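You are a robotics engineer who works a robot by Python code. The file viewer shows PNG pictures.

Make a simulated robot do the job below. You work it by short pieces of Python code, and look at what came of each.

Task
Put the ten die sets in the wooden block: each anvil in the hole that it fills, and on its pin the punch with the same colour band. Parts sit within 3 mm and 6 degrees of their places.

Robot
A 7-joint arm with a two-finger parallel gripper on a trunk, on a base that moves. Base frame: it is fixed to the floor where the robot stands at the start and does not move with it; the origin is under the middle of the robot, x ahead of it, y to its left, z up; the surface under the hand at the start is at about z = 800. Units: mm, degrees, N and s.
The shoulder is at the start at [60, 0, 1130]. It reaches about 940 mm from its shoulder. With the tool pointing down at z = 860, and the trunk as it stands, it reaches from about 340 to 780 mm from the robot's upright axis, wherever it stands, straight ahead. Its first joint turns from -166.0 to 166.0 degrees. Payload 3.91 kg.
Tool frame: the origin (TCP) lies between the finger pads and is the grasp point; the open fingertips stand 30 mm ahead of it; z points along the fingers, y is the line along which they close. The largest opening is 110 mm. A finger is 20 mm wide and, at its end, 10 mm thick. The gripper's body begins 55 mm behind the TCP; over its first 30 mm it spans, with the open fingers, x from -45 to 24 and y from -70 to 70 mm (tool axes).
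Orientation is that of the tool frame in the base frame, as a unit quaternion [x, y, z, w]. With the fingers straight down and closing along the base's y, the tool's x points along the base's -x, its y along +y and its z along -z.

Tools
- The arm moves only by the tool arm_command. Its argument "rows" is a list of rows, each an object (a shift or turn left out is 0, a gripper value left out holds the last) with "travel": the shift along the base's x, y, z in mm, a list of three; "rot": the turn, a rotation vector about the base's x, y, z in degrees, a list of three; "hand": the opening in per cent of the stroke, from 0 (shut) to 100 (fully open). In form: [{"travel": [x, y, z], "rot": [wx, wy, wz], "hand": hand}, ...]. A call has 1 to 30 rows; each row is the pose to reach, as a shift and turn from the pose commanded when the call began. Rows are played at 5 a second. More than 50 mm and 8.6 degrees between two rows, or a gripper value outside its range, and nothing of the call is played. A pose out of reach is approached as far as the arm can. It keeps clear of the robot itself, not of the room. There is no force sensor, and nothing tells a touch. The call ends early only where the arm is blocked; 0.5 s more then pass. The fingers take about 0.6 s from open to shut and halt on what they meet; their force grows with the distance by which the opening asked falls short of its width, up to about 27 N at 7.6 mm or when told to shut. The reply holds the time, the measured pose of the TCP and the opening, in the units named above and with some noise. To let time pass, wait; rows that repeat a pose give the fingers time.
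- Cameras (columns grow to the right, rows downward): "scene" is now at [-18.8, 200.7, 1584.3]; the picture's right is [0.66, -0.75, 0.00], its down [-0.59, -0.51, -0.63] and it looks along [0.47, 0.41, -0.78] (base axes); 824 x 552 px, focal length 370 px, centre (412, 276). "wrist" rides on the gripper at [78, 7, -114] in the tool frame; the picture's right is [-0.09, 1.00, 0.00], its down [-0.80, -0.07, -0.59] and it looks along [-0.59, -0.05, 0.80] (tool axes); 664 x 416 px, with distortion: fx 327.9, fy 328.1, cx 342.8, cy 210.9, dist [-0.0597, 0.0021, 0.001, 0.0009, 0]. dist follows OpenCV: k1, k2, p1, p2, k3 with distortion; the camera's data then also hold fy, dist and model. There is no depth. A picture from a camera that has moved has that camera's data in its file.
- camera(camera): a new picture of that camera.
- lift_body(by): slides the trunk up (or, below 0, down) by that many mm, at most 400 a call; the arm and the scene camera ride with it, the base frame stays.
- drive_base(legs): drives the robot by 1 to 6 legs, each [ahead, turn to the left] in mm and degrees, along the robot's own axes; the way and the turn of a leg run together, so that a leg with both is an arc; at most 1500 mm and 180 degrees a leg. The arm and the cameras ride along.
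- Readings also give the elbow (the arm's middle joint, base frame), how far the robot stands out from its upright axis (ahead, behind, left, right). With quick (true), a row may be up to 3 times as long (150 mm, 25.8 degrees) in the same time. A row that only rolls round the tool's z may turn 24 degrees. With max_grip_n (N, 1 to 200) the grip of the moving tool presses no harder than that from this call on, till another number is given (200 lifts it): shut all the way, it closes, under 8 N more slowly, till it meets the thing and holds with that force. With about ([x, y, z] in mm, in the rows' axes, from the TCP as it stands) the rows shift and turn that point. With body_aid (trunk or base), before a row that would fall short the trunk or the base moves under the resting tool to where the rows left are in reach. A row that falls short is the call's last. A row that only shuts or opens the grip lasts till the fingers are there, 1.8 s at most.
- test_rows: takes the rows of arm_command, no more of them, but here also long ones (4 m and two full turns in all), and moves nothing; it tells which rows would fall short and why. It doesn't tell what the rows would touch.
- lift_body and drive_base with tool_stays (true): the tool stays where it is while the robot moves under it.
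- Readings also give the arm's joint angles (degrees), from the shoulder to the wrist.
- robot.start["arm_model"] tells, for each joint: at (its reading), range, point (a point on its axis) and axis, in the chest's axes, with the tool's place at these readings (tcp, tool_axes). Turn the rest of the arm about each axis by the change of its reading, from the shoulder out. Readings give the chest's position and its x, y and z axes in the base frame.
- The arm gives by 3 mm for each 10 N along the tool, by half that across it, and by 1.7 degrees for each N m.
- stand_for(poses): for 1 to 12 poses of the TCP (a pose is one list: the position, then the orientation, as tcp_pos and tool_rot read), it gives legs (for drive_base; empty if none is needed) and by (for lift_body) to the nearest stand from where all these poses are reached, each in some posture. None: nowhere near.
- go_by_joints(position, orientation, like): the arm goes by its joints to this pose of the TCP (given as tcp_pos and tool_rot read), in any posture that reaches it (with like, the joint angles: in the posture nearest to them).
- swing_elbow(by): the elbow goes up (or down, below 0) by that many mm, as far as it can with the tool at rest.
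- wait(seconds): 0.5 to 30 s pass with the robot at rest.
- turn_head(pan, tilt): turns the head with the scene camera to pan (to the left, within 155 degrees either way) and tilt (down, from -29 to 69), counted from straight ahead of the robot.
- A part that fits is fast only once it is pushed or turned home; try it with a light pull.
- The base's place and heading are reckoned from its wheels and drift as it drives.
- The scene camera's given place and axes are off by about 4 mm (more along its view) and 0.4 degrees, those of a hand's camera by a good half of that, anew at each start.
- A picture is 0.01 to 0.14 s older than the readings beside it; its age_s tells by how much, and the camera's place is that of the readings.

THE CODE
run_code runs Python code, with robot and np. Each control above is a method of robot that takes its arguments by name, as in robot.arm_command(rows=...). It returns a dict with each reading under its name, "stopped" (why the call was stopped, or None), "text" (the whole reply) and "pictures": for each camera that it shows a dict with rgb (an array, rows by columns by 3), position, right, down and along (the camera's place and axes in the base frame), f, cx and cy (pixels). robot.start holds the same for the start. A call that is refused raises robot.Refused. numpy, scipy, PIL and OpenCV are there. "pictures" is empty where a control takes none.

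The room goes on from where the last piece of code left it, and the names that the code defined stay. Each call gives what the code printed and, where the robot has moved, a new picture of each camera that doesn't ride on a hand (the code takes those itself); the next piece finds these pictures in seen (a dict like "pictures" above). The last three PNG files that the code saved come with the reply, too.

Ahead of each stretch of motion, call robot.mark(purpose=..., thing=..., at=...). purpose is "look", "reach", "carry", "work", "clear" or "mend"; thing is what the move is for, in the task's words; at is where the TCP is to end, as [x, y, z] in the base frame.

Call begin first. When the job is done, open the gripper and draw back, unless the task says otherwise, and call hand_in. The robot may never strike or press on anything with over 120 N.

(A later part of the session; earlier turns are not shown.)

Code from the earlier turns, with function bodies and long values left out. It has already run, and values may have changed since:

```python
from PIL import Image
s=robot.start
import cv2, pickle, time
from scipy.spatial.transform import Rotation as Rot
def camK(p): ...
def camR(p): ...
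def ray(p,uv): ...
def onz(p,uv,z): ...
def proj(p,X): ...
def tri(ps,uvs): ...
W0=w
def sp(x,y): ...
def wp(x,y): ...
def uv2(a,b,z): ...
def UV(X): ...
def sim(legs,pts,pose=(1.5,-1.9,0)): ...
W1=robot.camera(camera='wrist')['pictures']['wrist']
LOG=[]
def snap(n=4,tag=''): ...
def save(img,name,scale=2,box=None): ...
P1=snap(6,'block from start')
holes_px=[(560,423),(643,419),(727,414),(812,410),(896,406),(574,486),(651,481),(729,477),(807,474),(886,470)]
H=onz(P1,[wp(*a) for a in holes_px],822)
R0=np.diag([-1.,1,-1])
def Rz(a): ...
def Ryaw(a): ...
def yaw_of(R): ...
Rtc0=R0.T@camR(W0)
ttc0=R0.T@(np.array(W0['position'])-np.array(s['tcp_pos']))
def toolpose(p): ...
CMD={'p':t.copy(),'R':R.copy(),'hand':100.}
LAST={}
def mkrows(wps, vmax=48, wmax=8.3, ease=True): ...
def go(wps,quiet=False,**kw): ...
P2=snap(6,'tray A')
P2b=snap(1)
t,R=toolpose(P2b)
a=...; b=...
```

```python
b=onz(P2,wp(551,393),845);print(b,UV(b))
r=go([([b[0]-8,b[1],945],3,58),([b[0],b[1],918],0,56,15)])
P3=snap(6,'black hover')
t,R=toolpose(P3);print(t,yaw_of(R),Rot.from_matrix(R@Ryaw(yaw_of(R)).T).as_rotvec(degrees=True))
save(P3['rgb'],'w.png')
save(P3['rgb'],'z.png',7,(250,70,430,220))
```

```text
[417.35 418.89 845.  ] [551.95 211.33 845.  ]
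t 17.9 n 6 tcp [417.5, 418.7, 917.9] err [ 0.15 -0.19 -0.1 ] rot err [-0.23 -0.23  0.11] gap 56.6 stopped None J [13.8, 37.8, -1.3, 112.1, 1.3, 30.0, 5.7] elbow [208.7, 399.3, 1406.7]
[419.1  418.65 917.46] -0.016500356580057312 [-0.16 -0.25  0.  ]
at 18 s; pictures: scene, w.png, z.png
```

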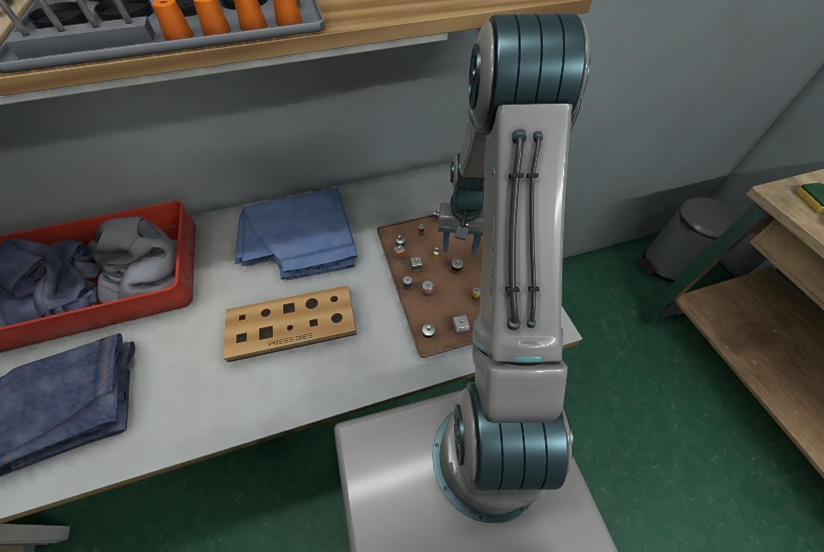

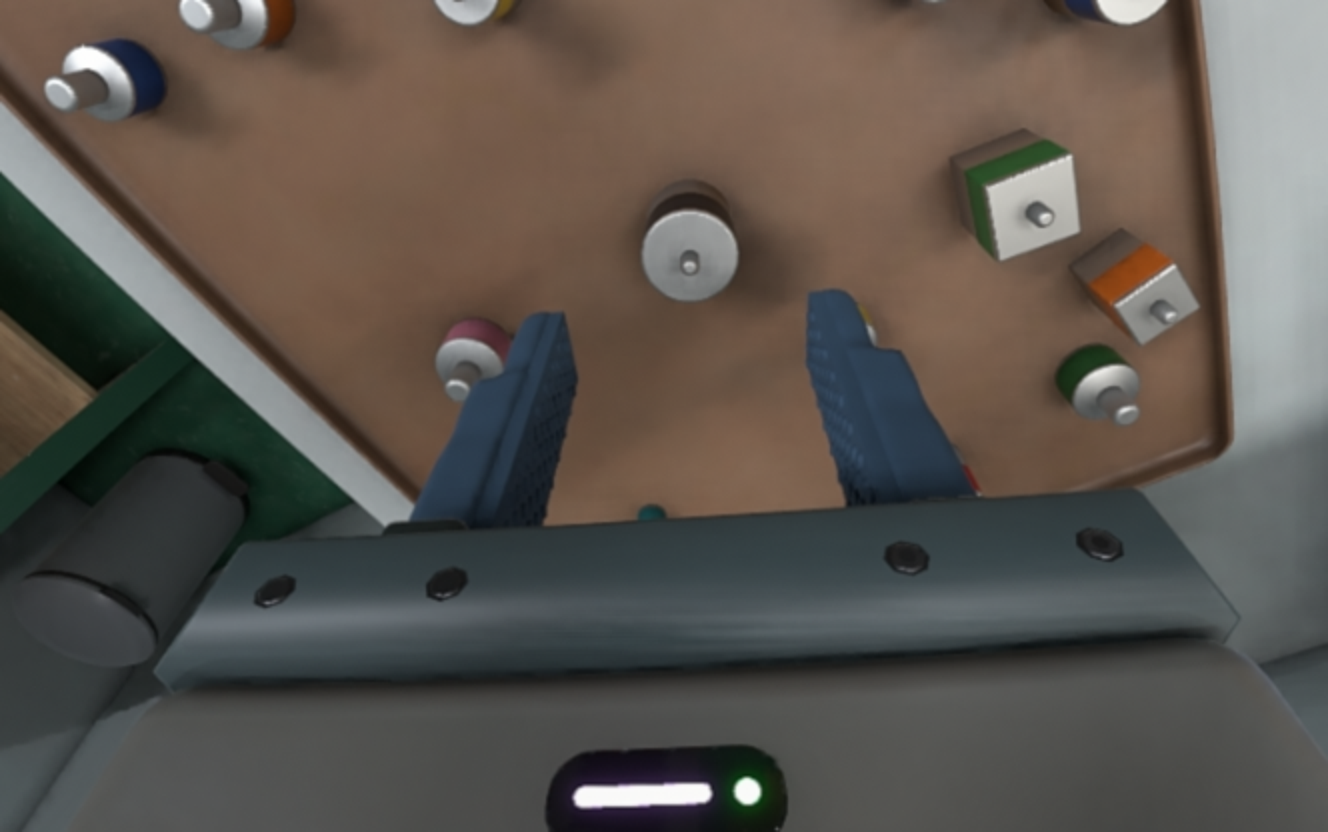

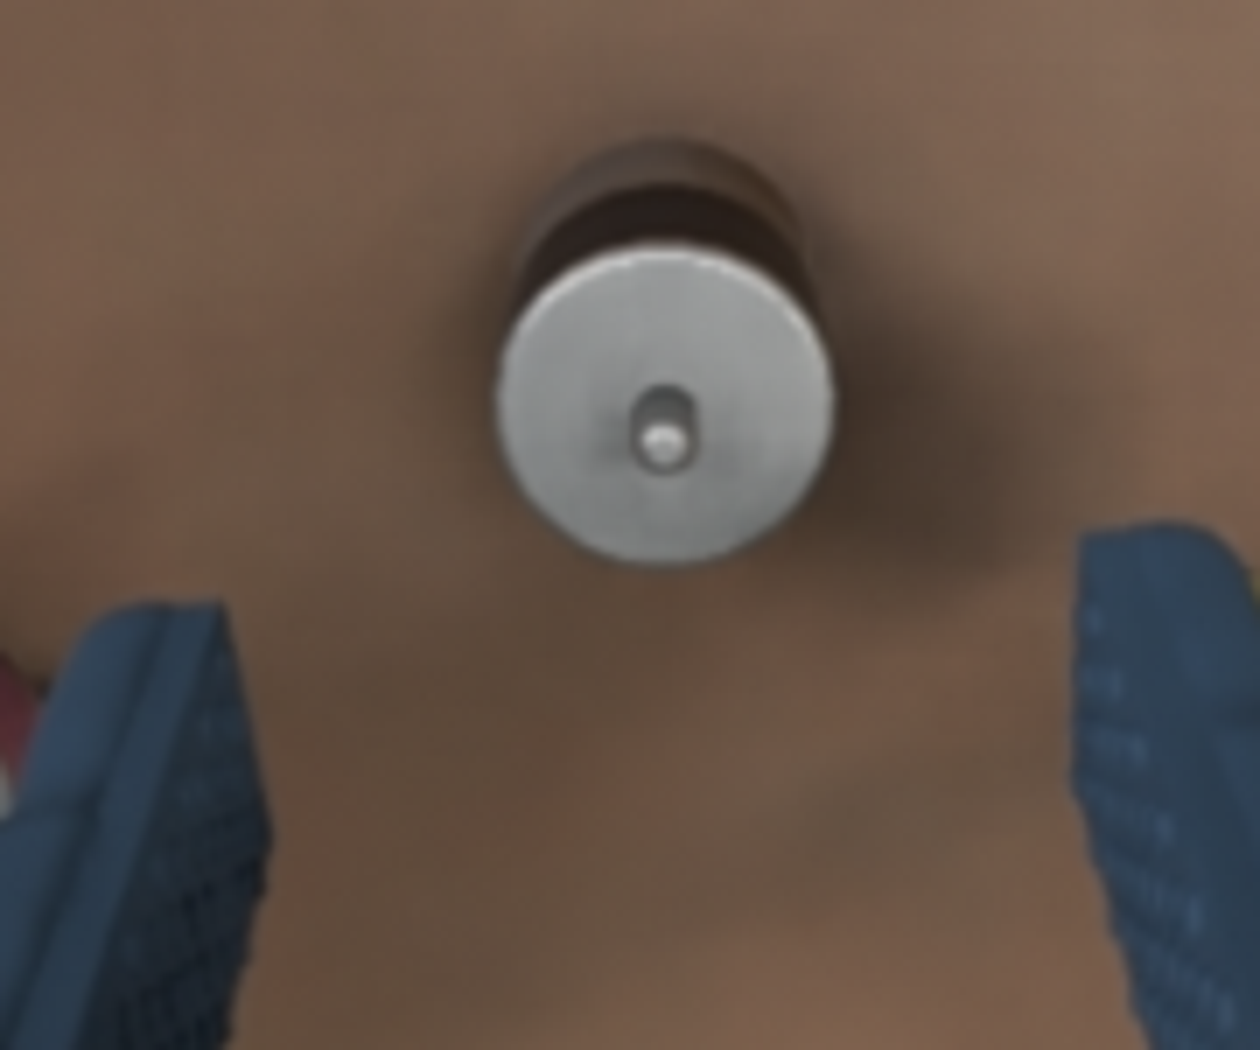

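```python
from scipy.ndimage import map_coordinates, gaussian_filter, gaussian_filter1d
from scipy.optimize import least_squares
def zp(x,y,box,sc): return (box[0]+(x+.5)/sc-.5,box[1]+(y+.5)/sc-.5)
CAMT={'position':ttc0,'right':Rtc0[:,0],'down':Rtc0[:,1],'along':Rtc0[:,2],**{k:W0[k] for k in('f','fy','cx','cy','dist')}}
bx=(250,70)
for nm,(a,b_) in {'near':((222,603),(1080,537)),'far':((272,835),(1072,780))}.items():
    for z in (28,30,32):
        A=onz(CAMT,zp(*a,bx,7),z);B=onz(CAMT,zp(*b_,bx,7),z);print(nm,z,A,B,B[1]-A[1])
for z in (28,30,32):
    print(onz(CAMT,[wp(455,321),wp(923,284),wp(476,385),wp(915,355)],z).ravel())
def edges(p,pts,nrm,rng=2.5,mode=None):
    # subpixel edge along the normal; mode: None -> colour gradient magnitude
    ts=np.arange(-rng-1,rng+1.01,.25)
    X=pts[:,None,:]+ts[None,:,None]*nrm[:,None,:]
    img=p['rgb']
    prof=np.stack([map_coordinates(img[...,c],[X[...,1],X[...,0]],order=3,mode='nearest') for c in range(3)],-1)
    g=gaussian_filter1d(prof,1.6,axis=1,order=1)*4
    if mode is None: m=np.linalg.norm(g,axis=-1)
    else: m=g@np.array(mode,float)
    m[:,:4]=m[:,-4:]=-1e9
    i=m.argmax(1);k=np.arange(len(i));ok=(i>4)&(i<len(ts)-5)
    a,b,c=m[k,i-1],m[k,i],m[k,np.minimum(i+1,len(ts)-1)]
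    d=np.where(ok,.5*(a-c)/np.where(ok,a-2*b+c-1e-9,1),0)
    t=ts[i]+d*.25
    return pts+t[:,None]*nrm,np.where(ok,b,0)
def outline(shape,c,size,yaw=0,n=64):
    if shape=='o':
        a=np.linspace(0,2*np.pi,n,endpoint=False);N=np.c_[np.cos(a),np.sin(a)];P=N*size/2
    else:
        P=[];N=[]
        for k in range(4):
            nn=np.array([np.cos(k*np.pi/2+np.radians(yaw)),np.sin(k*np.pi/2+np.radians(yaw))]);tt=np.array([-nn[1],nn[0]])
            for f in np.linspace(-1,1,n//4)*(size/2-1.8): P.append(nn*size/2+tt*f);N.append(nn)
        P=np.array(P);N=np.array(N)
    return np.c_[P+np.array(c[:2]),np.full(len(P),c[2])],np.c_[N,np.zeros(len(N))]
def sdist(shape,X,c,size,yaw):
    d=X[:,:2]-np.array(c[:2])
    if shape=='o': return np.linalg.norm(d,axis=1)-size/2
    d=d@Rz(yaw)[:2,:2];return np.abs(d).max(1)-size/2
def fit(p,shape,c,size,yaw=0,rngs=(4,2,1.5),mode=None,keep=None,fixsize=False,ming=6):
    c=np.array(c,float)
    for rng in rngs:
        P,N=outline(shape,c,size,yaw)
        if keep is not None: m=keep(P,N);P,N=P[m],N[m]
        a=proj(p,P);T=np.c_[-N[:,1],N[:,0],N[:,2]];tg=proj(p,P+.1*T)-a;n=np.c_[tg[:,1],-tg[:,0]];n/=np.linalg.norm(n,axis=1,keepdims=True)
        n*=np.sign(np.sum(n*(proj(p,P+.1*N)-a),1))[:,None]
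        e,g=edges(p,a,n,rng,mode);ok=(g>ming)&(e[:,0]>1)&(e[:,1]>1)&(e[:,0]<662)&(e[:,1]<414)
        X=onz(p,e[ok],c[2]);s0=size
        f=lambda x: np.r_[sdist(shape,X,x[:2],s0 if fixsize else x[2],x[3]),1e-4*(x[3]-yaw),1e-4*(x[2]-s0)]
        o=least_squares(f,[c[0],c[1],size,yaw],loss='cauchy',f_scale=.15)
        c[:2]=o.x[:2];size=s0 if fixsize else o.x[2];yaw=o.x[3]
    res=o.fun[:-2]
    return dict(c=c,size=size,yaw=yaw,rms=float(np.median(np.abs(res))*1.48),n=int(ok.sum()),px=e[ok],inl=np.abs(res)<max(.3,3*np.median(np.abs(res))),shape=shape)
def show(p,name,box,sc,curves=(),pts=()):
    box=[int(max(0,box[0])),int(max(0,box[1])),int(min(664,box[2])),int(min(416,box[3]))]
    a=np.clip(p['rgb'],0,255).astype(np.uint8)[box[1]:box[3],box[0]:box[2]]
    im=np.array(Image.fromarray(a).resize((a.shape[1]*sc,a.shape[0]*sc),Image.BICUBIC))
    cols=[(255,0,0),(0,255,0),(0,255,255),(255,255,0),(255,0,255)]
    for i,C in enumerate(curves):
        for q in proj(p,C).reshape(-1,2): cv2.circle(im,(int((q[0]-box[0]+.5)*sc*4-2),int((q[1]-box[1]+.5)*sc*4-2)),5,cols[i%5],-1,cv2.LINE_AA,2)
    for q in pts: cv2.circle(im,(int((q[0]-box[0]+.5)*sc),int((q[1]-box[1]+.5)*sc)),1,(255,255,255),-1)
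    if name: Image.fromarray(im).save(name)
    return im
def pf(f): return f"c {f['c']} size {f['size']:.2f} yaw {f['yaw']:.2f} rms {f['rms']:.2f} n {f['n']}"
for nm,(a,b_,sh,sz,y) in {'green':((733,423),(1033,206),'s',26,18),'orange':((787,487),(1157,303),'s',18,33),'black':((559,388),(690,255),'o',30,0)}.items():
    f2=fit(P2,sh,onz(P2,wp(*a),838),sz,y);f3=fit(P3,sh,onz(P3,wp(*b_),838),sz,y)
    print(nm,pf(f2),'|',pf(f3)); print('  ',tri([P2,P3],[proj(P2,f2['c']),proj(P3,f3['c'])]))
print('green pin',tri([P2,P3],[wp(733,429),wp(1046,220)]))
print('blue punch tip',tri([P2,P3],[wp(220,186),wp(60,95)]))
print('pink punch tip',tri([P2,P3],[wp(393,411),wp(457,392)]))
save(P3['rgb'],'z.png',8,(460,55,620,220))
```

```text
near 28 [  8.48 -29.7   28.  ] [ 8.29 29.17 28.  ] 58.870549464196756
near 30 [  7.5  -30.21  30.  ] [ 7.31 29.49 30.  ] 59.69622336972546
near 32 [  6.53 -30.71  32.  ] [ 6.33 29.81 32.  ] 60.521897275254176
far 28 [-10.59 -29.74  28.  ] [-10.97  28.98  28.  ] 58.714143726228826
far 30 [-11.83 -30.25  30.  ] [-12.22  29.29  30.  ] 59.53762400289402
far 32 [-13.07 -30.75  32.  ] [-13.47  29.61  32.  ] 60.36110427955923
[  8.56 -56.72  28.     8.46  56.25  28.   -10.27 -56.67  28.   -11.05  56.57  28.  ]
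[  7.58 -57.6   30.     7.49  56.95  30.   -11.5  -57.55  30.   -12.3   57.27  30.  ]
[  6.61 -58.49  32.     6.51  57.65  32.   -12.74 -58.44  32.   -13.55  57.97  32.  ]
green c [412.48 524.76 838.  ] size 26.37 yaw 18.96 rms 0.15 n 61 | c [413.71 523.62 838.  ] size 25.01 yaw 19.32 rms 0.19 n 64
   (array([415.5 , 526.03, 833.45]), [np.float64(0.11670145633833363), np.float64(0.11670145633844978)])
orange c [448.92 573.22 838.  ] size 22.31 yaw 41.97 rms 0.26 n 63 | c [449.27 572.8  838.  ] size 21.04 yaw 41.35 rms 0.08 n 64
   (array([450.08, 573.88, 836.57]), [np.float64(0.0010243600452402271), np.float64(0.0010243600452489385)])
black c [419.5  419.09 838.  ] size 30.12 yaw 0.00 rms 0.11 n 43 | c [420.76 418.71 838.  ] size 29.75 yaw 0.00 rms 0.09 n 64
   (array([422.54, 418.74, 833.7 ]), [np.float64(0.17468824083111179), np.float64(0.17468824083132006)])
green pin (array([415.41, 525.51, 840.88]), [np.float64(1.0878551699897907), np.float64(1.087855169989586)])
blue punch tip (array([352.43, 242.01, 835.31]), [np.float64(0.8238572471074023), np.float64(0.8238572471073519)])
pink punch tip (array([466.11, 329.74, 833.78]), [np.float64(0.8033319685846309), np.float64(0.8033319685846108)])
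at 18 s; pictures: z.png
```

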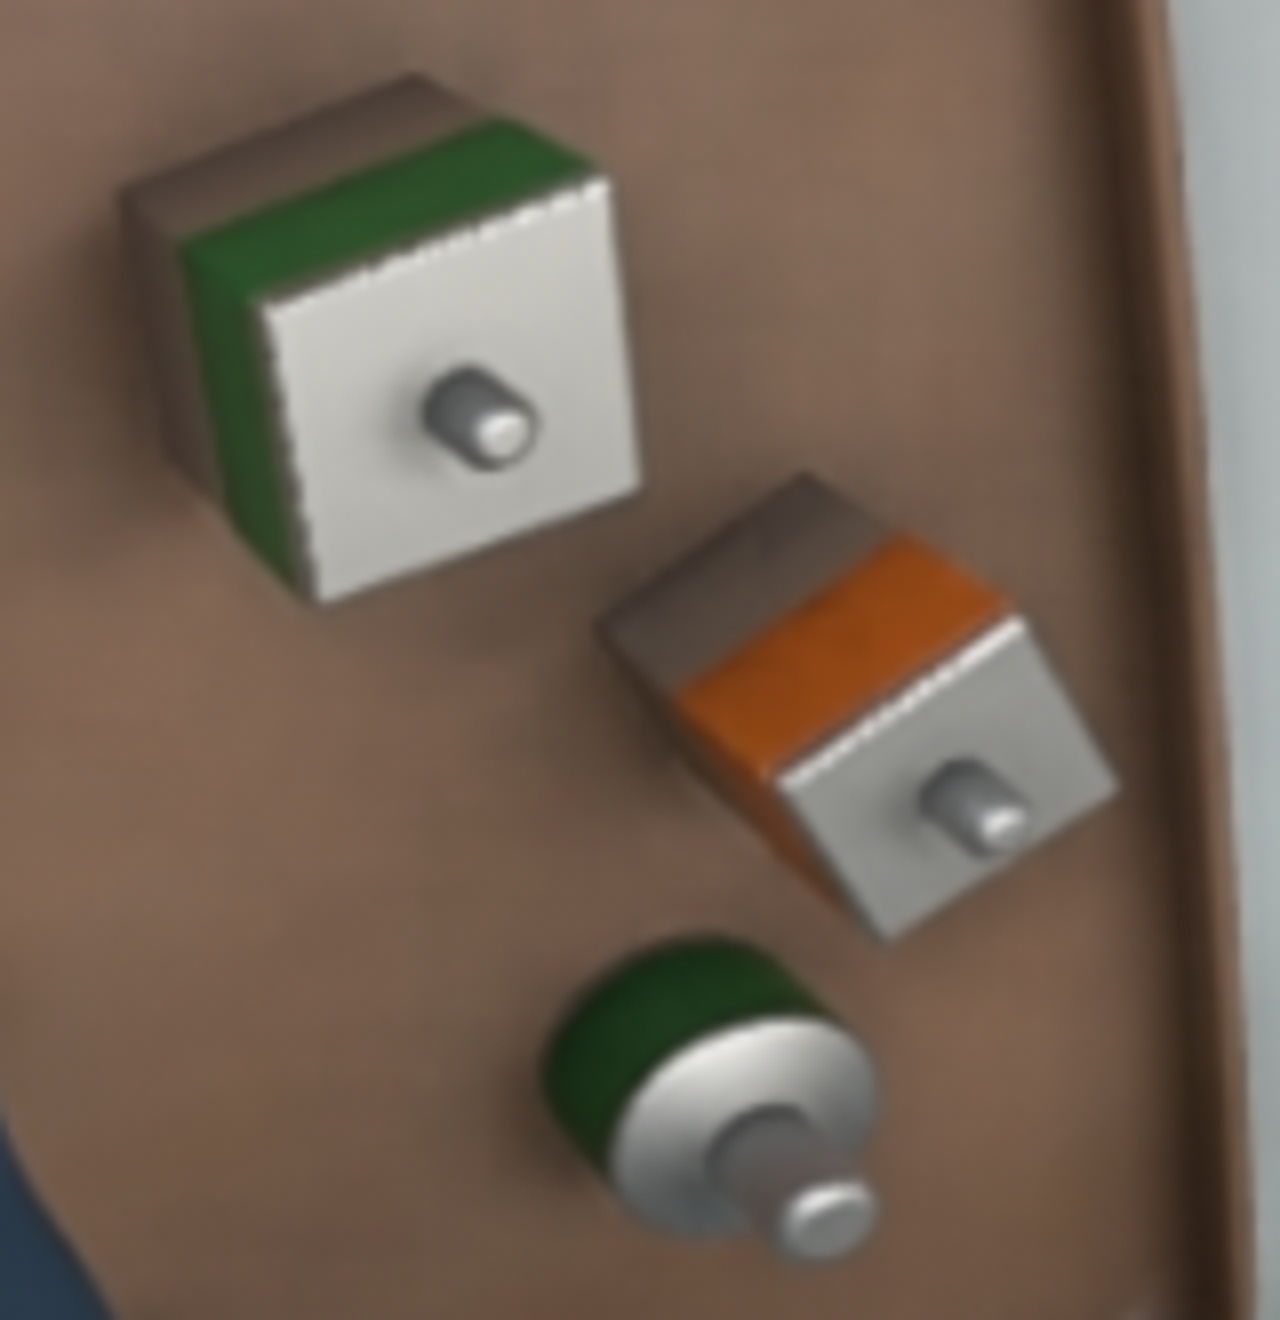

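```python
bx=(460,55)
def zbottom(p,uv,xy):
    d=ray(p,uv)[0];o=p['position'];t=((np.array(xy)-o[:2])@d[:2])/(d[:2]@d[:2]);return o+t*d
for top,band,bot in [((610,180),(505,117),(415,72)),((262,305),(182,245),(118,190)),((1022,617),(903,533),(805,472))]:
    T=onz(P3,zp(*top,bx,8),835);print(T,zbottom(P3,zp(*band,bx,8),T[:2]),zbottom(P3,zp(*bot,bx,8),T[:2]))
fb=fit(P3,'o',onz(P3,wp(690,255),835),30);print(pf(fb))
def here(p):
    t,R=toolpose(p);print(' cam-tool',t,'yaw %.2f'%yaw_of(R),'tilt',Rot.from_matrix(R@Ryaw(yaw_of(R)).T).as_rotvec(degrees=True)[:2],'minus cmd',t-CMD['p'],'%.2f'%(yaw_of(R)-yaw_of(CMD['R'])));return t,R
t,R=here(P3)
tg=np.r_[fb['c'][:2],850]-(t-CMD['p'])
robot.mark(purpose='reach',thing='black anvil',at=[float(x) for x in tg])
r=go([(tg+[0,0,12],0,48,30),(tg,0,46,8),(tg,0,0)])
P4=snap(6,'black grasp');here(P4)
save(P4['rgb'],'w.png')
save(P4['rgb'],'z.png',7,(250,90,430,240))
```

```text
[398.89 533.21 835.  ] [398.73 533.3  817.2 ] [399.05 533.12 800.61]
[406.57 508.71 835.  ] [406.86 508.48 818.3 ] [406.79 508.54 802.23]
[436.12 576.53 835.  ] [436.06 576.57 817.25] [436.43 576.33 801.61]
c [422.   418.61 835.  ] size 30.21 yaw 0.00 rms 0.10 n 64
 cam-tool [419.1  418.65 917.46] yaw -0.02 tilt [-0.16 -0.25] minus cmd [ 1.75 -0.24 -0.54] -0.02
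t 20.5 n 5 tcp [421.0, 416.5, 852.1] err [ 0.75 -2.34  1.56] rot err [-0.23 -0.11  0.11] gap 28.8 stopped None J [14.2, 46.6, -1.0, 110.2, 1.6, 23.1, 5.3] elbow [249.6, 399.4, 1363.0]
 cam-tool [420.42 417.9  850.86] yaw -0.08 tilt [-0.05  0.04] minus cmd [ 0.17 -0.94  0.32] -0.08
at 21 s; pictures: scene, w.png, z.png
```

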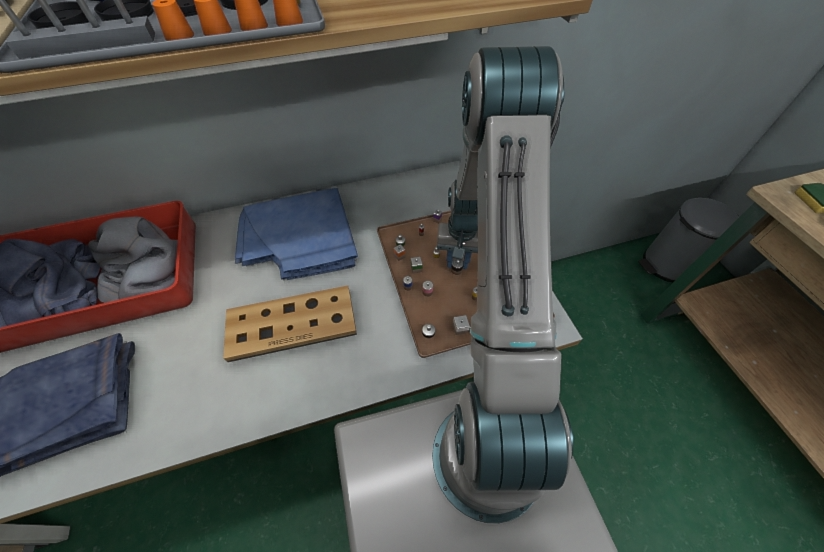

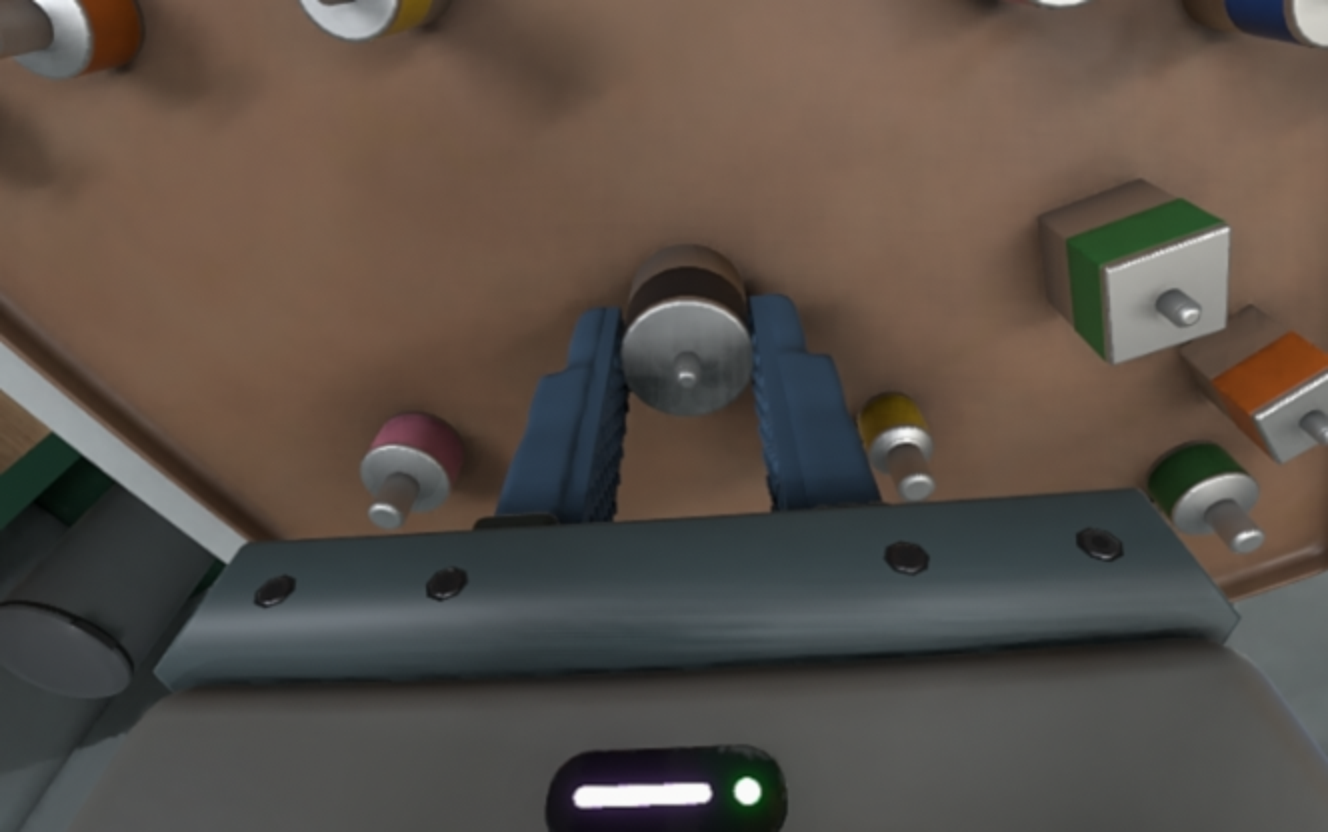

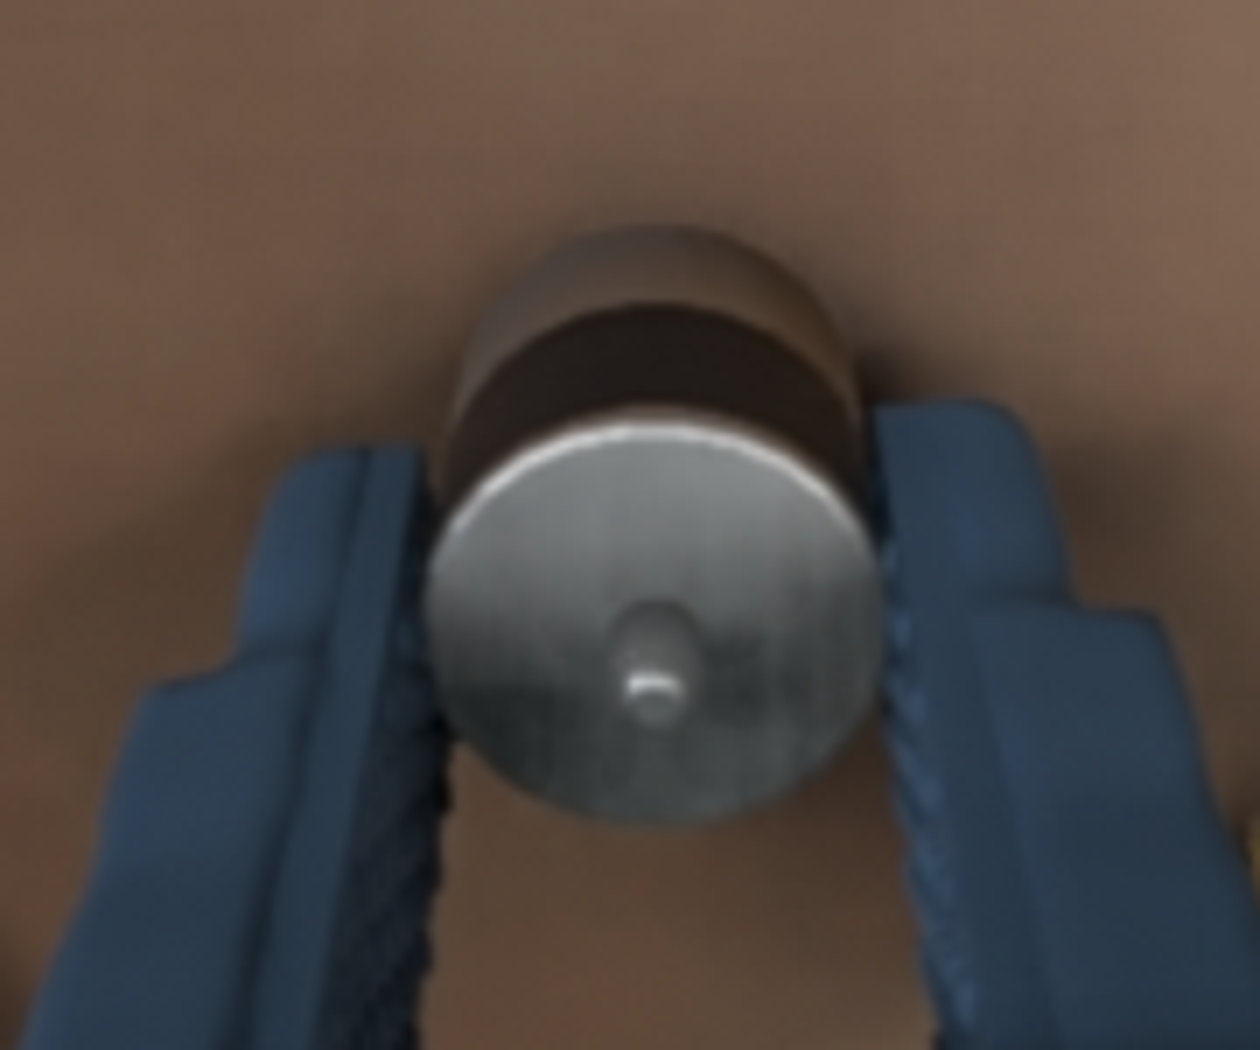

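```python
HS=[('o',27),('s',18),('o',14),('s',32),('s',23),('o',18),('o',32),('s',27),('o',23),('s',14)]
for i,(sh,sz) in enumerate(HS):
    f=fit(P1,sh,onz(P1,wp(*holes_px[i]),824),sz,20,mode=(.7,.6,.3));print(i,pf(f))
    H[i]=f['c']
h=H[6]
p0=CMD['p'].copy()
robot.mark(purpose='carry',thing='black anvil',at=[float(h[0]),float(h[1]),860.])
r=go([(p0+[0,0,18],0,0,18),(p0+[0,2,48],0,0),(p0+[-14,32,72],5,0),([h[0]+8,h[1]-20,921],42,0),([h[0],h[1],897],45,0,16)])
P5=snap(6,'black over hole');here(P5)
save(P5['rgb'],'w.png')
save(P5['rgb'],'z.png',7,(250,70,430,220))
```

```text
0 c [236.43 690.97 824.  ] size 26.37 yaw 20.00 rms 0.09 n 64
1 c [217.88 742.06 824.  ] size 18.86 yaw 19.95 rms 0.13 n 64
2 c [199.17 793.16 824.  ] size 14.37 yaw 20.00 rms 0.09 n 64
3 c [180.45 844.31 824.  ] size 31.01 yaw 19.91 rms 0.16 n 64
4 c [161.71 895.28 824.  ] size 22.85 yaw 20.74 rms 0.18 n 64
5 c [287.84 709.8  824.  ] size 18.20 yaw 20.00 rms 0.10 n 64
6 c [269.08 760.75 824.  ] size 30.38 yaw 20.00 rms 0.11 n 64
7 c [250.28 811.87 824.  ] size 26.70 yaw 20.25 rms 0.14 n 64
8 c [231.69 863.12 824.  ] size 22.37 yaw 20.00 rms 0.11 n 64
9 c [213.12 914.29 824.  ] size 14.96 yaw 18.18 rms 0.12 n 64
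t 23.5 n 13 tcp [267.5, 759.5, 898.6] err [-1.58 -1.25  1.6 ] rot err [-0.15  0.06  0.18] gap 28.8 stopped None J [-24.5, 43.9, 6.7, 103.8, -8.8, 32.8, 13.3] elbow [150.2, 576.5, 1375.4]
 cam-tool [267.52 760.95 897.4 ] yaw 44.94 tilt [-0.11  0.01] minus cmd [-1.56  0.19  0.4 ] -0.06
at 24 s; pictures: scene, w.png, z.png
```

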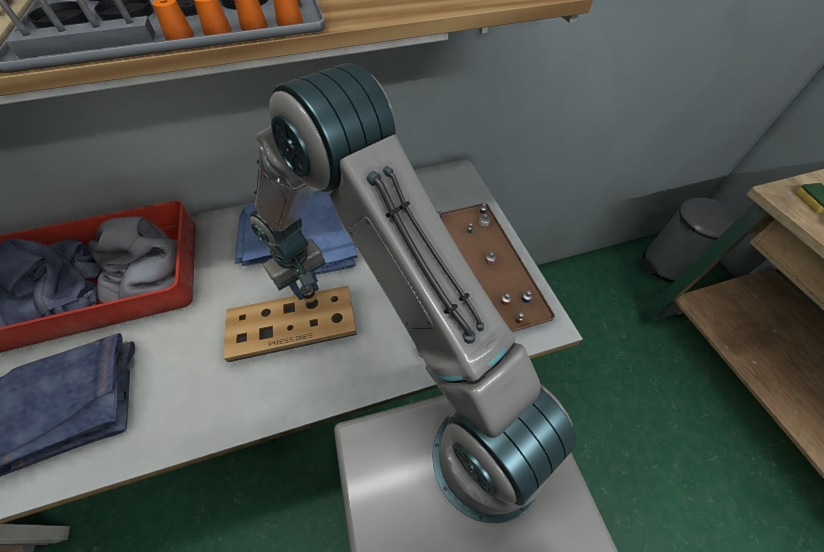

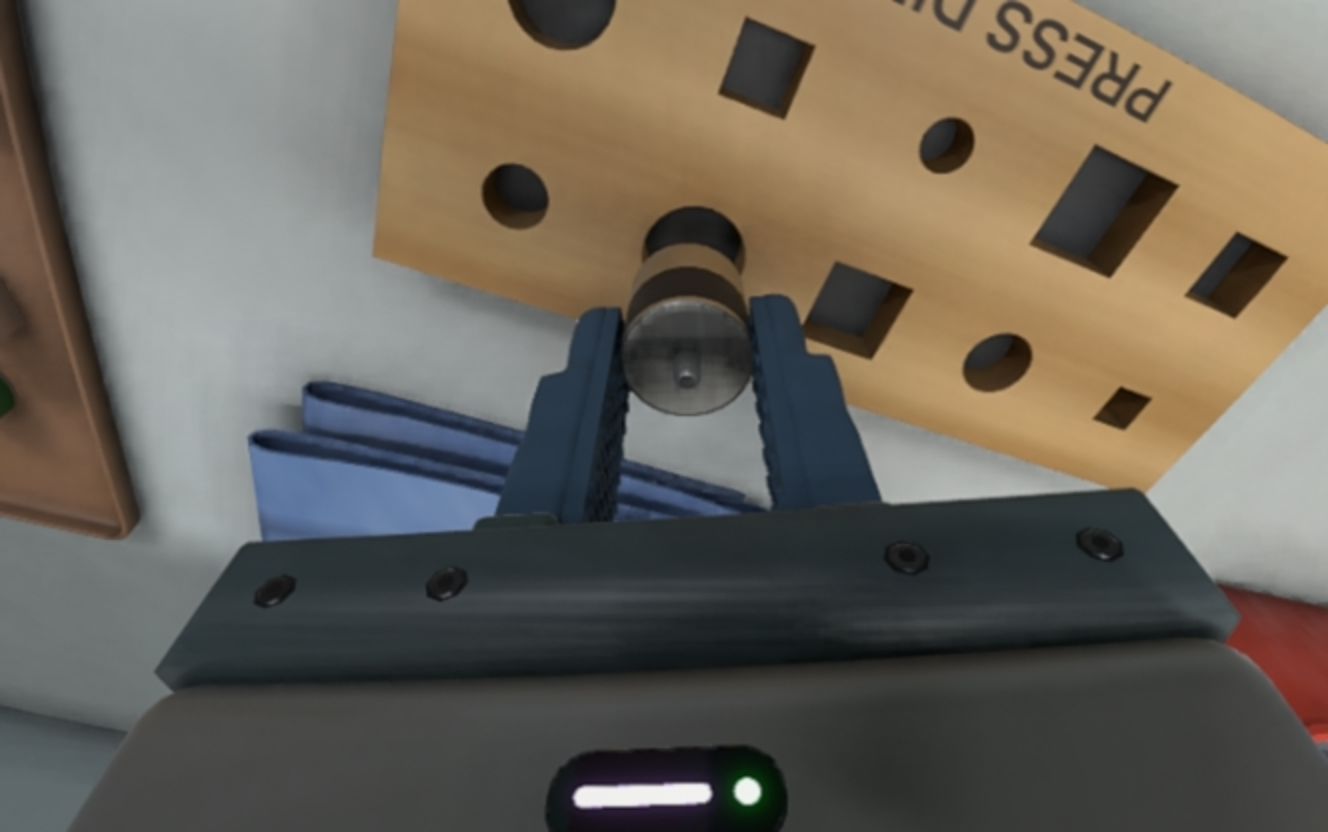

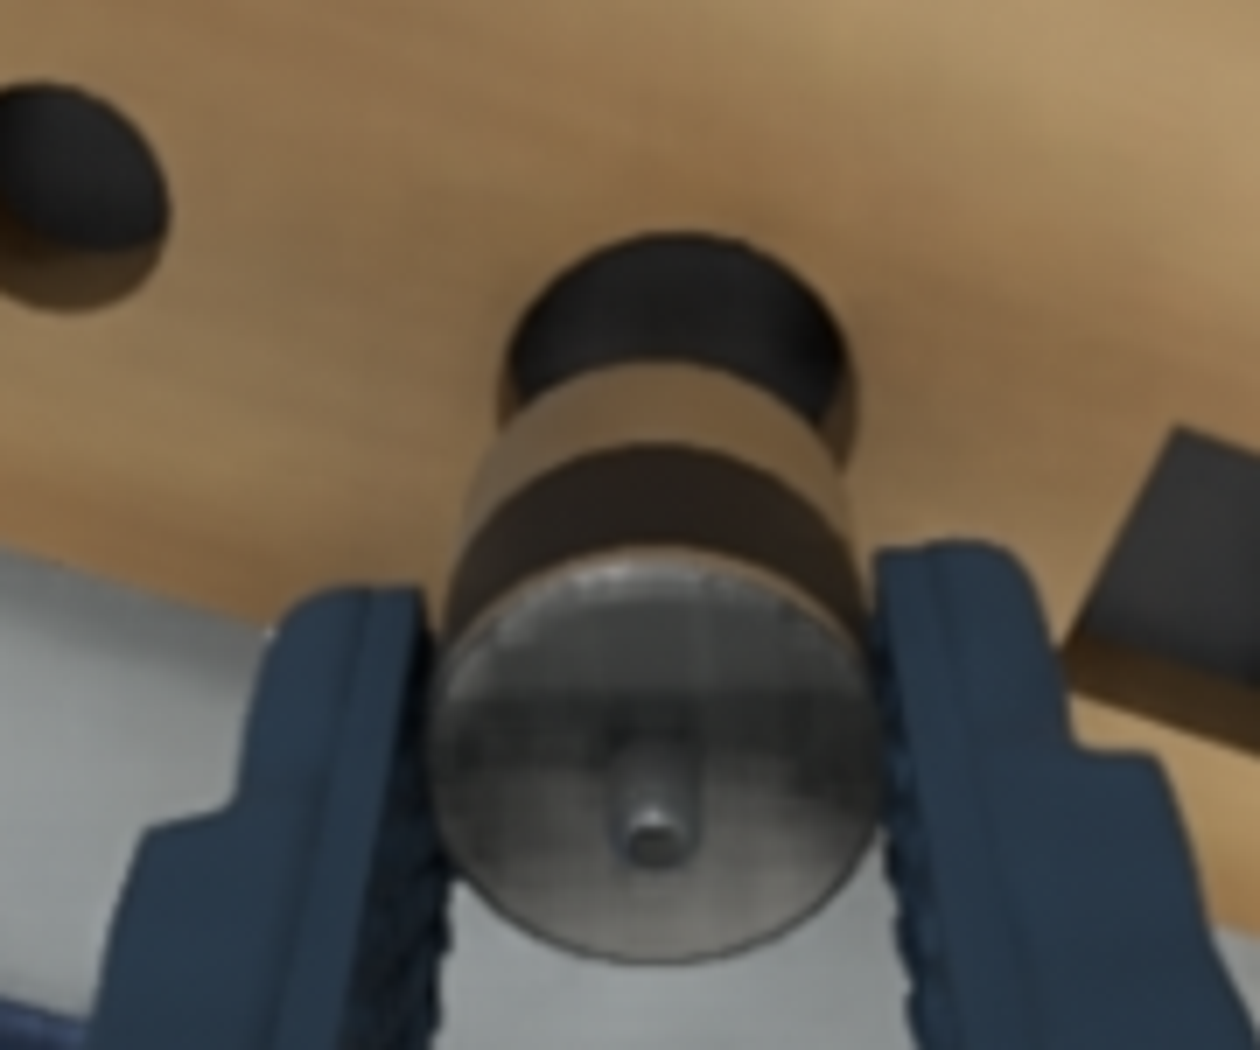

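```python
def lin(p):
    q=dict(p);q['rgb']=255*(np.clip(p['rgb'],0,255)/255.)**2.2;return q
def inview(p,P,gap=None):
    a=proj(p,P).reshape(-1,2)
    ok=(a[:,0]>4)&(a[:,0]<659)&(a[:,1]>4)&(a[:,1]<268-(a[:,0]-120)*.062-4)
    return ok
def fingermask(p):
    im=gaussian_filter(p['rgb'],(0.7,0.7,0));m=(im[...,2]>im[...,0]*1.25+2)
    return cv2.dilate(m.astype(np.uint8),np.ones((7,7),np.uint8))>0
def keeper(p,extra=None):
    m=fingermask(p)
    def k(P,N):
        a=proj(p,P).reshape(-1,2);ok=inview(p,P)
        ai=np.clip(np.round(a).astype(int),0,[663,415]);ok&=~m[ai[:,1],ai[:,0]]
        if extra is not None: ok&=extra(a,P,N)
        return ok
    return k
for g,nm in ((lambda p:p,'gamma'),(lin,'linear')):
  for P,ids in ((P1,range(10)),(P2,(0,1,5,6)),(P5,(1,2,3,4,5,7,8,9))):
    print(nm,P['tag'])
    for i in ids:
        f=fit(g(P),HS[i][0],[*H[i][:2],824],HS[i][1],20,rngs=(5,2,1.5),mode=(.7,.6,.3),keep=keeper(P),ming=2);print('  ',i,pf(f))
```

```text
gamma block from start
   0 c [236.43 690.97 824.  ] size 26.37 yaw 20.00 rms 0.09 n 64
   1 c [217.88 742.06 824.  ] size 18.86 yaw 19.95 rms 0.13 n 64
   2 c [199.17 793.16 824.  ] size 14.37 yaw 20.00 rms 0.09 n 64
   3 c [180.45 844.31 824.  ] size 31.01 yaw 19.91 rms 0.16 n 64
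   4 c [161.71 895.28 824.  ] size 22.85 yaw 20.74 rms 0.18 n 64
   5 c [287.84 709.8  824.  ] size 18.20 yaw 20.00 rms 0.10 n 64
   6 c [269.08 760.75 824.  ] size 30.38 yaw 20.00 rms 0.11 n 64
   7 c [250.28 811.87 824.  ] size 26.70 yaw 20.25 rms 0.14 n 64
   8 c [231.69 863.12 824.  ] size 22.37 yaw 20.00 rms 0.11 n 64
   9 c [213.12 914.29 824.  ] size 14.96 yaw 18.18 rms 0.12 n 64
gamma tray A
   0 c [234.27 692.47 824.  ] size 26.78 yaw 20.00 rms 0.06 n 64
   1 c [215.36 743.52 824.  ] size 18.83 yaw 20.39 rms 0.09 n 64
   5 c [285.2  711.54 824.  ] size 18.55 yaw 20.00 rms 0.12 n 64
   6 c [266.34 762.61 824.  ] size 30.66 yaw 20.00 rms 0.09 n 64
gamma black over hole
   1 c [214.47 742.31 824.  ] size 19.23 yaw 20.14 rms 0.04 n 64
   2 c [195.68 793.47 824.  ] size 15.08 yaw 20.00 rms 0.04 n 64
   3 c [176.8  844.73 824.  ] size 31.30 yaw 20.38 rms 0.04 n 64
   4 c [157.87 896.1  824.  ] size 23.15 yaw 20.38 rms 0.04 n 64
   5 c [284.52 710.01 824.  ] size 19.06 yaw 20.00 rms 0.05 n 64
   7 c [246.85 812.42 824.  ] size 27.37 yaw 20.13 rms 0.04 n 59
   8 c [228.   863.81 824.  ] size 23.06 yaw 20.00 rms 0.04 n 64
   9 c [209.17 915.3  824.  ] size 15.02 yaw 20.52 rms 0.08 n 64
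linear block from start
   0 c [236.47 690.9  824.  ] size 27.40 yaw 20.00 rms 0.07 n 64
   1 c [217.78 742.05 824.  ] size 19.69 yaw 20.39 rms 0.17 n 64
   2 c [199.13 793.1  824.  ] size 15.38 yaw 20.00 rms 0.10 n 64
   3 c [180.45 844.31 824.  ] size 31.77 yaw 19.52 rms 0.21 n 64
   4 c [161.62 895.29 824.  ] size 23.60 yaw 20.95 rms 0.20 n 64
   5 c [287.82 709.74 824.  ] size 19.14 yaw 20.00 rms 0.12 n 64
   6 c [269.11 760.79 824.  ] size 31.35 yaw 20.00 rms 0.13 n 64
   7 c [250.24 811.94 824.  ] size 27.64 yaw 20.66 rms 0.18 n 64
   8 c [231.79 863.11 824.  ] size 23.52 yaw 20.00 rms 0.12 n 64
   9 c [213.22 914.31 824.  ] size 15.96 yaw 17.47 rms 0.16 n 64
linear tray A
   0 c [234.23 692.49 824.  ] size 27.43 yaw 20.00 rms 0.05 n 64
   1 c [215.3 743.5 824. ] size 19.54 yaw 19.98 rms 0.08 n 64
   5 c [285.17 711.52 824.  ] size 19.36 yaw 20.00 rms 0.08 n 64
   6 c [266.32 762.59 824.  ] size 31.40 yaw 20.00 rms 0.09 n 64
linear black over hole
   1 c [214.47 742.32 824.  ] size 19.52 yaw 20.16 rms 0.04 n 64
   2 c [195.66 793.48 824.  ] size 15.43 yaw 20.00 rms 0.04 n 64
   3 c [178.88 845.52 824.  ] size 31.69 yaw 20.40 rms 0.03 n 30
   4 c [157.85 896.08 824.  ] size 23.60 yaw 20.42 rms 0.04 n 64
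   5 c [284.52 709.98 824.  ] size 19.42 yaw 20.00 rms 0.06 n 64
   7 c [246.85 812.45 824.  ] size 27.75 yaw 20.12 rms 0.06 n 59
   8 c [228.   863.81 824.  ] size 23.54 yaw 20.00 rms 0.04 n 64
   9 c [209.13 915.26 824.  ] size 15.58 yaw 20.81 rms 0.06 n 64
at 24 s; pictures: none, as the robot has not moved
```

```python
from scipy.ndimage import spline_filter
def prep(p):
    if 'coef' not in p:
        L=lin(p)['rgb'];p['coef']=[spline_filter(L[...,c],3) for c in range(3)];p['fm']=fingermask(p);p['tool']=toolpose(p)
    return p
def edg(p,pts,nrm,rng,mode=None):
    ts=np.arange(-rng-1.5,rng+1.51,.25)
    X=pts[:,None,:]+ts[None,:,None]*nrm[:,None,:]
    prof=np.stack([map_coordinates(c,[X[...,1],X[...,0]],order=3,mode='nearest',prefilter=False) for c in p['coef']],-1)
    g=gaussian_filter1d(prof,1.6,axis=1,order=1)*4
    m=np.linalg.norm(g,axis=-1) if mode is None else g@np.array(mode,float)
    pk=np.zeros_like(m,bool);pk[:,1:-1]=(m[:,1:-1]>=m[:,:-2])&(m[:,1:-1]>m[:,2:]);pk[:,:6]=pk[:,-6:]=False
    lev=np.linalg.norm(prof,axis=-1)
    sc=np.where(pk,m/np.sqrt(lev+8)*np.exp(-.5*(ts/(rng*1.0))**2),-1)
    i=np.clip(sc.argmax(1),1,len(ts)-2);k=np.arange(len(i));ok=sc[k,i]>0
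    a,b,c=m[k,i-1],m[k,i],m[k,i+1]
    d=np.where(ok,.5*(a-c)/np.where(ok,a-2*b+c-1e-9,1),0)
    return pts+(ts[i]+d*.25)[:,None]*nrm,np.where(ok,b/np.sqrt(lev[k,i]+8),0)
PAR={};PRI={}
def addp(n,val,sig=None,mean=None):
    PAR[n]=np.atleast_1d(np.array(val,float));PRI[n]=(PAR[n].copy() if mean is None else np.atleast_1d(np.array(mean,float)),np.ones(len(PAR[n]))*(100 if sig is None else np.array(sig,float)))
rv=lambda a:Rot.from_rotvec(a,degrees=True).as_matrix()
def ttool(Q,k):
    t,R=prep(LOG[k])['tool'];d=Q.get('n%d'%k,np.zeros(6));return t+d[:3],rv(d[3:])@R
def tcam(Q,k):
    t,R=ttool(Q,k);he=Q['he'];Rc=R@rv(he[3:])@Rtc0;return t+R@(ttc0+he[:3]),Rc
KK,DD=camK(W0)
def pj(cam,X):
    c=(np.asarray(X).reshape(-1,3)-cam[0])@cam[1];x=c[:,0]/c[:,2];y=c[:,1]/c[:,2];r2=x*x+y*y;d=DD
    k=1+d[0]*r2+d[1]*r2*r2
    return np.c_[KK[0,0]*(x*k+2*d[2]*x*y+d[3]*(r2+2*x*x))+KK[0,2],KK[1,1]*(y*k+d[2]*(r2+2*y*y)+2*d[3]*x*y)+KK[1,2]]
def cp(k,Q=None):
    o,Rc=tcam(PAR if Q is None else Q,k);p=dict(LOG[k]);p.update(position=o,right=Rc[:,0],down=Rc[:,1],along=Rc[:,2]);return p
def unit_outline(sh,n,margin):
    if sh=='o':
        a=np.linspace(0,2*np.pi,n,endpoint=False);N=np.c_[np.cos(a),np.sin(a),0*a];return N*.5,N
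    P=[];N=[]
    for k in range(4):
        nn=Rz(90*k)[:,0];tt=Rz(90*k)[:,1]
        for f in np.linspace(-1,1,n//4)*(.5-margin):P.append(nn*.5+tt*f);N.append(nn)
    return np.array(P),np.array(N)
HSZ=[3,1,0,4,2,1,4,3,2,0]
def holec(Q,i):
    b=Q['blk'];return b[:3]+Rz(b[3])@np.array([(i//5-.5)*Q['pitch'][0],(i%5-2)*Q['pitch'][1],0])
def holesz(Q,i): return Q['sz'][0]+Q['sz'][1]*HSZ[i]+Q['clr'][0]
class Ob: pass
def mkob(k,fn,U,N,rng,mode=None,extra=None,w=1.,name='',usefm=True,ming=.25):
    # fn(Q,U)->world points ; U unit outline, N its normals
    p=prep(LOG[k]);cam=tcam(PAR,k);X=fn(PAR,U);a=pj(cam,X)
    T=np.c_[-N[:,1],N[:,0],N[:,2]];tg=pj(cam,fn(PAR,U+.01*T))-a;n=np.c_[tg[:,1],-tg[:,0]];n/=np.linalg.norm(n,axis=1,keepdims=True)
    n*=np.sign(np.sum(n*(pj(cam,fn(PAR,U+.01*N))-a),1))[:,None]
    ok=(a[:,0]>4)&(a[:,0]<659)&(a[:,1]>4)&(a[:,1]<267-(a[:,0]-120)*.062)&(((X-cam[0])@cam[1])[:,2]>20)
    ai=np.clip(np.round(a).astype(int),0,[663,415])
    if usefm: ok&=~p['fm'][ai[:,1],ai[:,0]]
    if extra is not None:
        Nw=fn(PAR,U+.01*N)-X;Nw/=np.linalg.norm(Nw,axis=1,keepdims=True);d=cam[0]-X;d/=np.linalg.norm(d,axis=1,keepdims=True);ok&=extra(a,X,Nw,d)
    if ok.sum()<3: return None
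    e,g=edg(p,a[ok],n[ok],rng,mode);m=g>ming
    if m.sum()<3: return None
    o=Ob();o.k=k;o.fn=fn;o.U=U[ok][m];o.e=e[m];o.n=n[ok][m];o.w=w*np.clip(g[m]/1.2,.2,1);o.name=name;return o
def obres(Q,o,cam=None): return np.sum((pj(tcam(Q,o.k) if cam is None else cam,o.fn(Q,o.U))-o.e)*o.n,1)
def holeob(k,i,rng,extra=None):
    U,N=unit_outline(HS[i][0],40,1.6/HS[i][1])
    return mkob(k,lambda Q,U:holec(Q,i)+(U*holesz(Q,i))@Rz(Q['blk'][3]).T,U,N,rng,(.7,.6,.3),extra,name='hole%d'%i)
AN={'black':('o',4),'pink':('o',3),'blue':('o',2),'yellow':('o',1),'red':('o',0),'white':('s',4),'green':('s',3),'orange':('s',2),'purple':('s',1),'teal':('s',0)}
def asz(Q,c): return Q['sz'][0]+Q['sz'][1]*AN[c][1]
def anvobs(k,c,frame,rng,which=('bot','band','top'),usefm=False,extra=None):
    # frame(Q)->(bottom centre, rotation)
    sh=AN[c][0];U,N=unit_outline(sh,48,1.8/asz(PAR,c));out=[]
    def hor(Nw,d): return np.sum(Nw[:,:2]*d[:,:2],1)
    for nm,zi,ds,vis in (('bot',None,-1,lambda a,X,Nw,d:hor(Nw,d)>.17),('band',0,0,lambda a,X,Nw,d:hor(Nw,d)>.17),('top',1,1,lambda a,X,Nw,d:hor(Nw,d)<-.03)):
        if nm not in which: continue
        def fn(Q,U,zi=zi,ds=ds):
            o,R=frame(Q);s_=asz(Q,c)-(Q['bev'][0] if ds==1 else Q['bev'][1] if ds==-1 else 0)
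            return o+(U*s_+[0,0,0 if zi is None else Q['ah'][zi]])@R.T
        vv=vis if extra is None else (lambda a,X,Nw,d,vis=vis:vis(a,X,Nw,d)&extra(a,X,Nw,d))
        out.append(mkob(k,fn,U,N,rng,None,vv,w=.7,name=c+' '+nm,usefm=usefm))
    return [o for o in out if o is not None]
def trayframe(c): return lambda Q:(np.r_[Q['a_'+c][:2],Q['tray'][0]],Rz(Q['a_'+c][2]))
def solve(obs,free,extra=None,sig=.25,verbose=False):
    obs=[o for o in obs if o is not None]
    sl={};i=0
    for n in free: sl[n]=slice(i,i+len(PAR[n]));i+=len(PAR[n])
    x0=np.concatenate([PAR[n] for n in free]);mu=np.concatenate([PRI[n][0] for n in free]);sg=np.concatenate([PRI[n][1] for n in free])
    def f(x):
        Q=dict(PAR);Q.update({n:x[sl[n]] for n in free});cams={k:tcam(Q,k) for k in {o.k for o in obs}}
        r=np.concatenate([obres(Q,o,cams[o.k])*o.w/sig for o in obs])
        r=np.sign(r)*np.sqrt(np.log1p(r*r))*.6
        return np.r_[r,(x-mu)/sg,[] if extra is None else extra(Q)]
    o=least_squares(f,x0,x_scale=np.minimum(sg,1),max_nfev=25)
    C=np.linalg.inv(o.jac.T@o.jac);sd=np.sqrt(np.diag(C))
    for n in free: PAR[n]=o.x[sl[n]].copy()
    SD={n:sd[sl[n]] for n in free}
    if verbose:
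        for n in free: print(n,PAR[n],'+-',SD[n])
    return SD
def rep(obs):
    print('; '.join('%d %s n%d %.2f/%.2f'%(o.k,o.name,len(o.U),np.median(obres(PAR,o)),1.48*np.median(np.abs(obres(PAR,o)-np.median(obres(PAR,o))))) for o in obs if o is not None))
def drawobs(k,obs,name,box,sc):
    p=cp(k);obs=[o for o in obs if o is not None and o.k==k]
    return show(p,name,box,sc,[o.fn(PAR,o.U) for o in obs],np.concatenate([o.e for o in obs]) if obs else ())
addp('he',np.zeros(6),[2.5,2.5,2.5,.3,.3,.3])
for k in range(len(LOG)): addp('n%d'%k,np.zeros(6),[.5,.5,.5,.1,.1,.1])
addp('blk',[221.3,802.5,826,20.2]);addp('pitch',[54.2,54.2],1);addp('sz',[14,4],[.5,.1]);addp('clr',1.3,.5)
addp('tray',801.5,5);addp('ah',[16.3,33.5],2);addp('bev',[.3,.3],.5)
for c,(k,px,y) in {'green':(2,(1033,206),19),'orange':(2,(1157,303),41.5),'black':(2,(690,255),0),'white':(1,(584,58),20),'teal':(1,(434,158),-20),'pink':(1,(712,300),0),'blue':(1,(796,343),0),'yellow':(1,(480,236),0)}.items():
    f=fit(lin(LOG[k]),AN[c][0],onz(LOG[k],wp(*px),835),asz(PAR,c),y,ming=2);print(c,pf(f));addp('a_'+c,[*f['c'][:2],f['yaw']],[10,10,10])
save(P2['rgb'],'z.png',5,(190,0,430,260))
```

```text
green c [414.89 525.17 835.  ] size 25.16 yaw 19.02 rms 0.20 n 64
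orange c [450.94 575.09 835.  ] size 21.09 yaw 41.24 rms 0.07 n 62
black c [422.06 418.59 835.  ] size 29.86 yaw 0.00 rms 0.13 n 64
white c [251.55 401.12 835.  ] size 29.15 yaw 18.43 rms 0.14 n 64
teal c [311.32 341.57 835.  ] size 13.33 yaw -27.97 rms 0.08 n 60
pink c [344.28 488.53 835.  ] size 25.34 yaw 0.00 rms 0.14 n 64
blue c [354.3  540.16 835.  ] size 21.38 yaw 0.00 rms 0.11 n 64
yellow c [342.88 367.81 835.  ] size 17.60 yaw 0.00 rms 0.09 n 64
at 24 s; pictures: z.png
```

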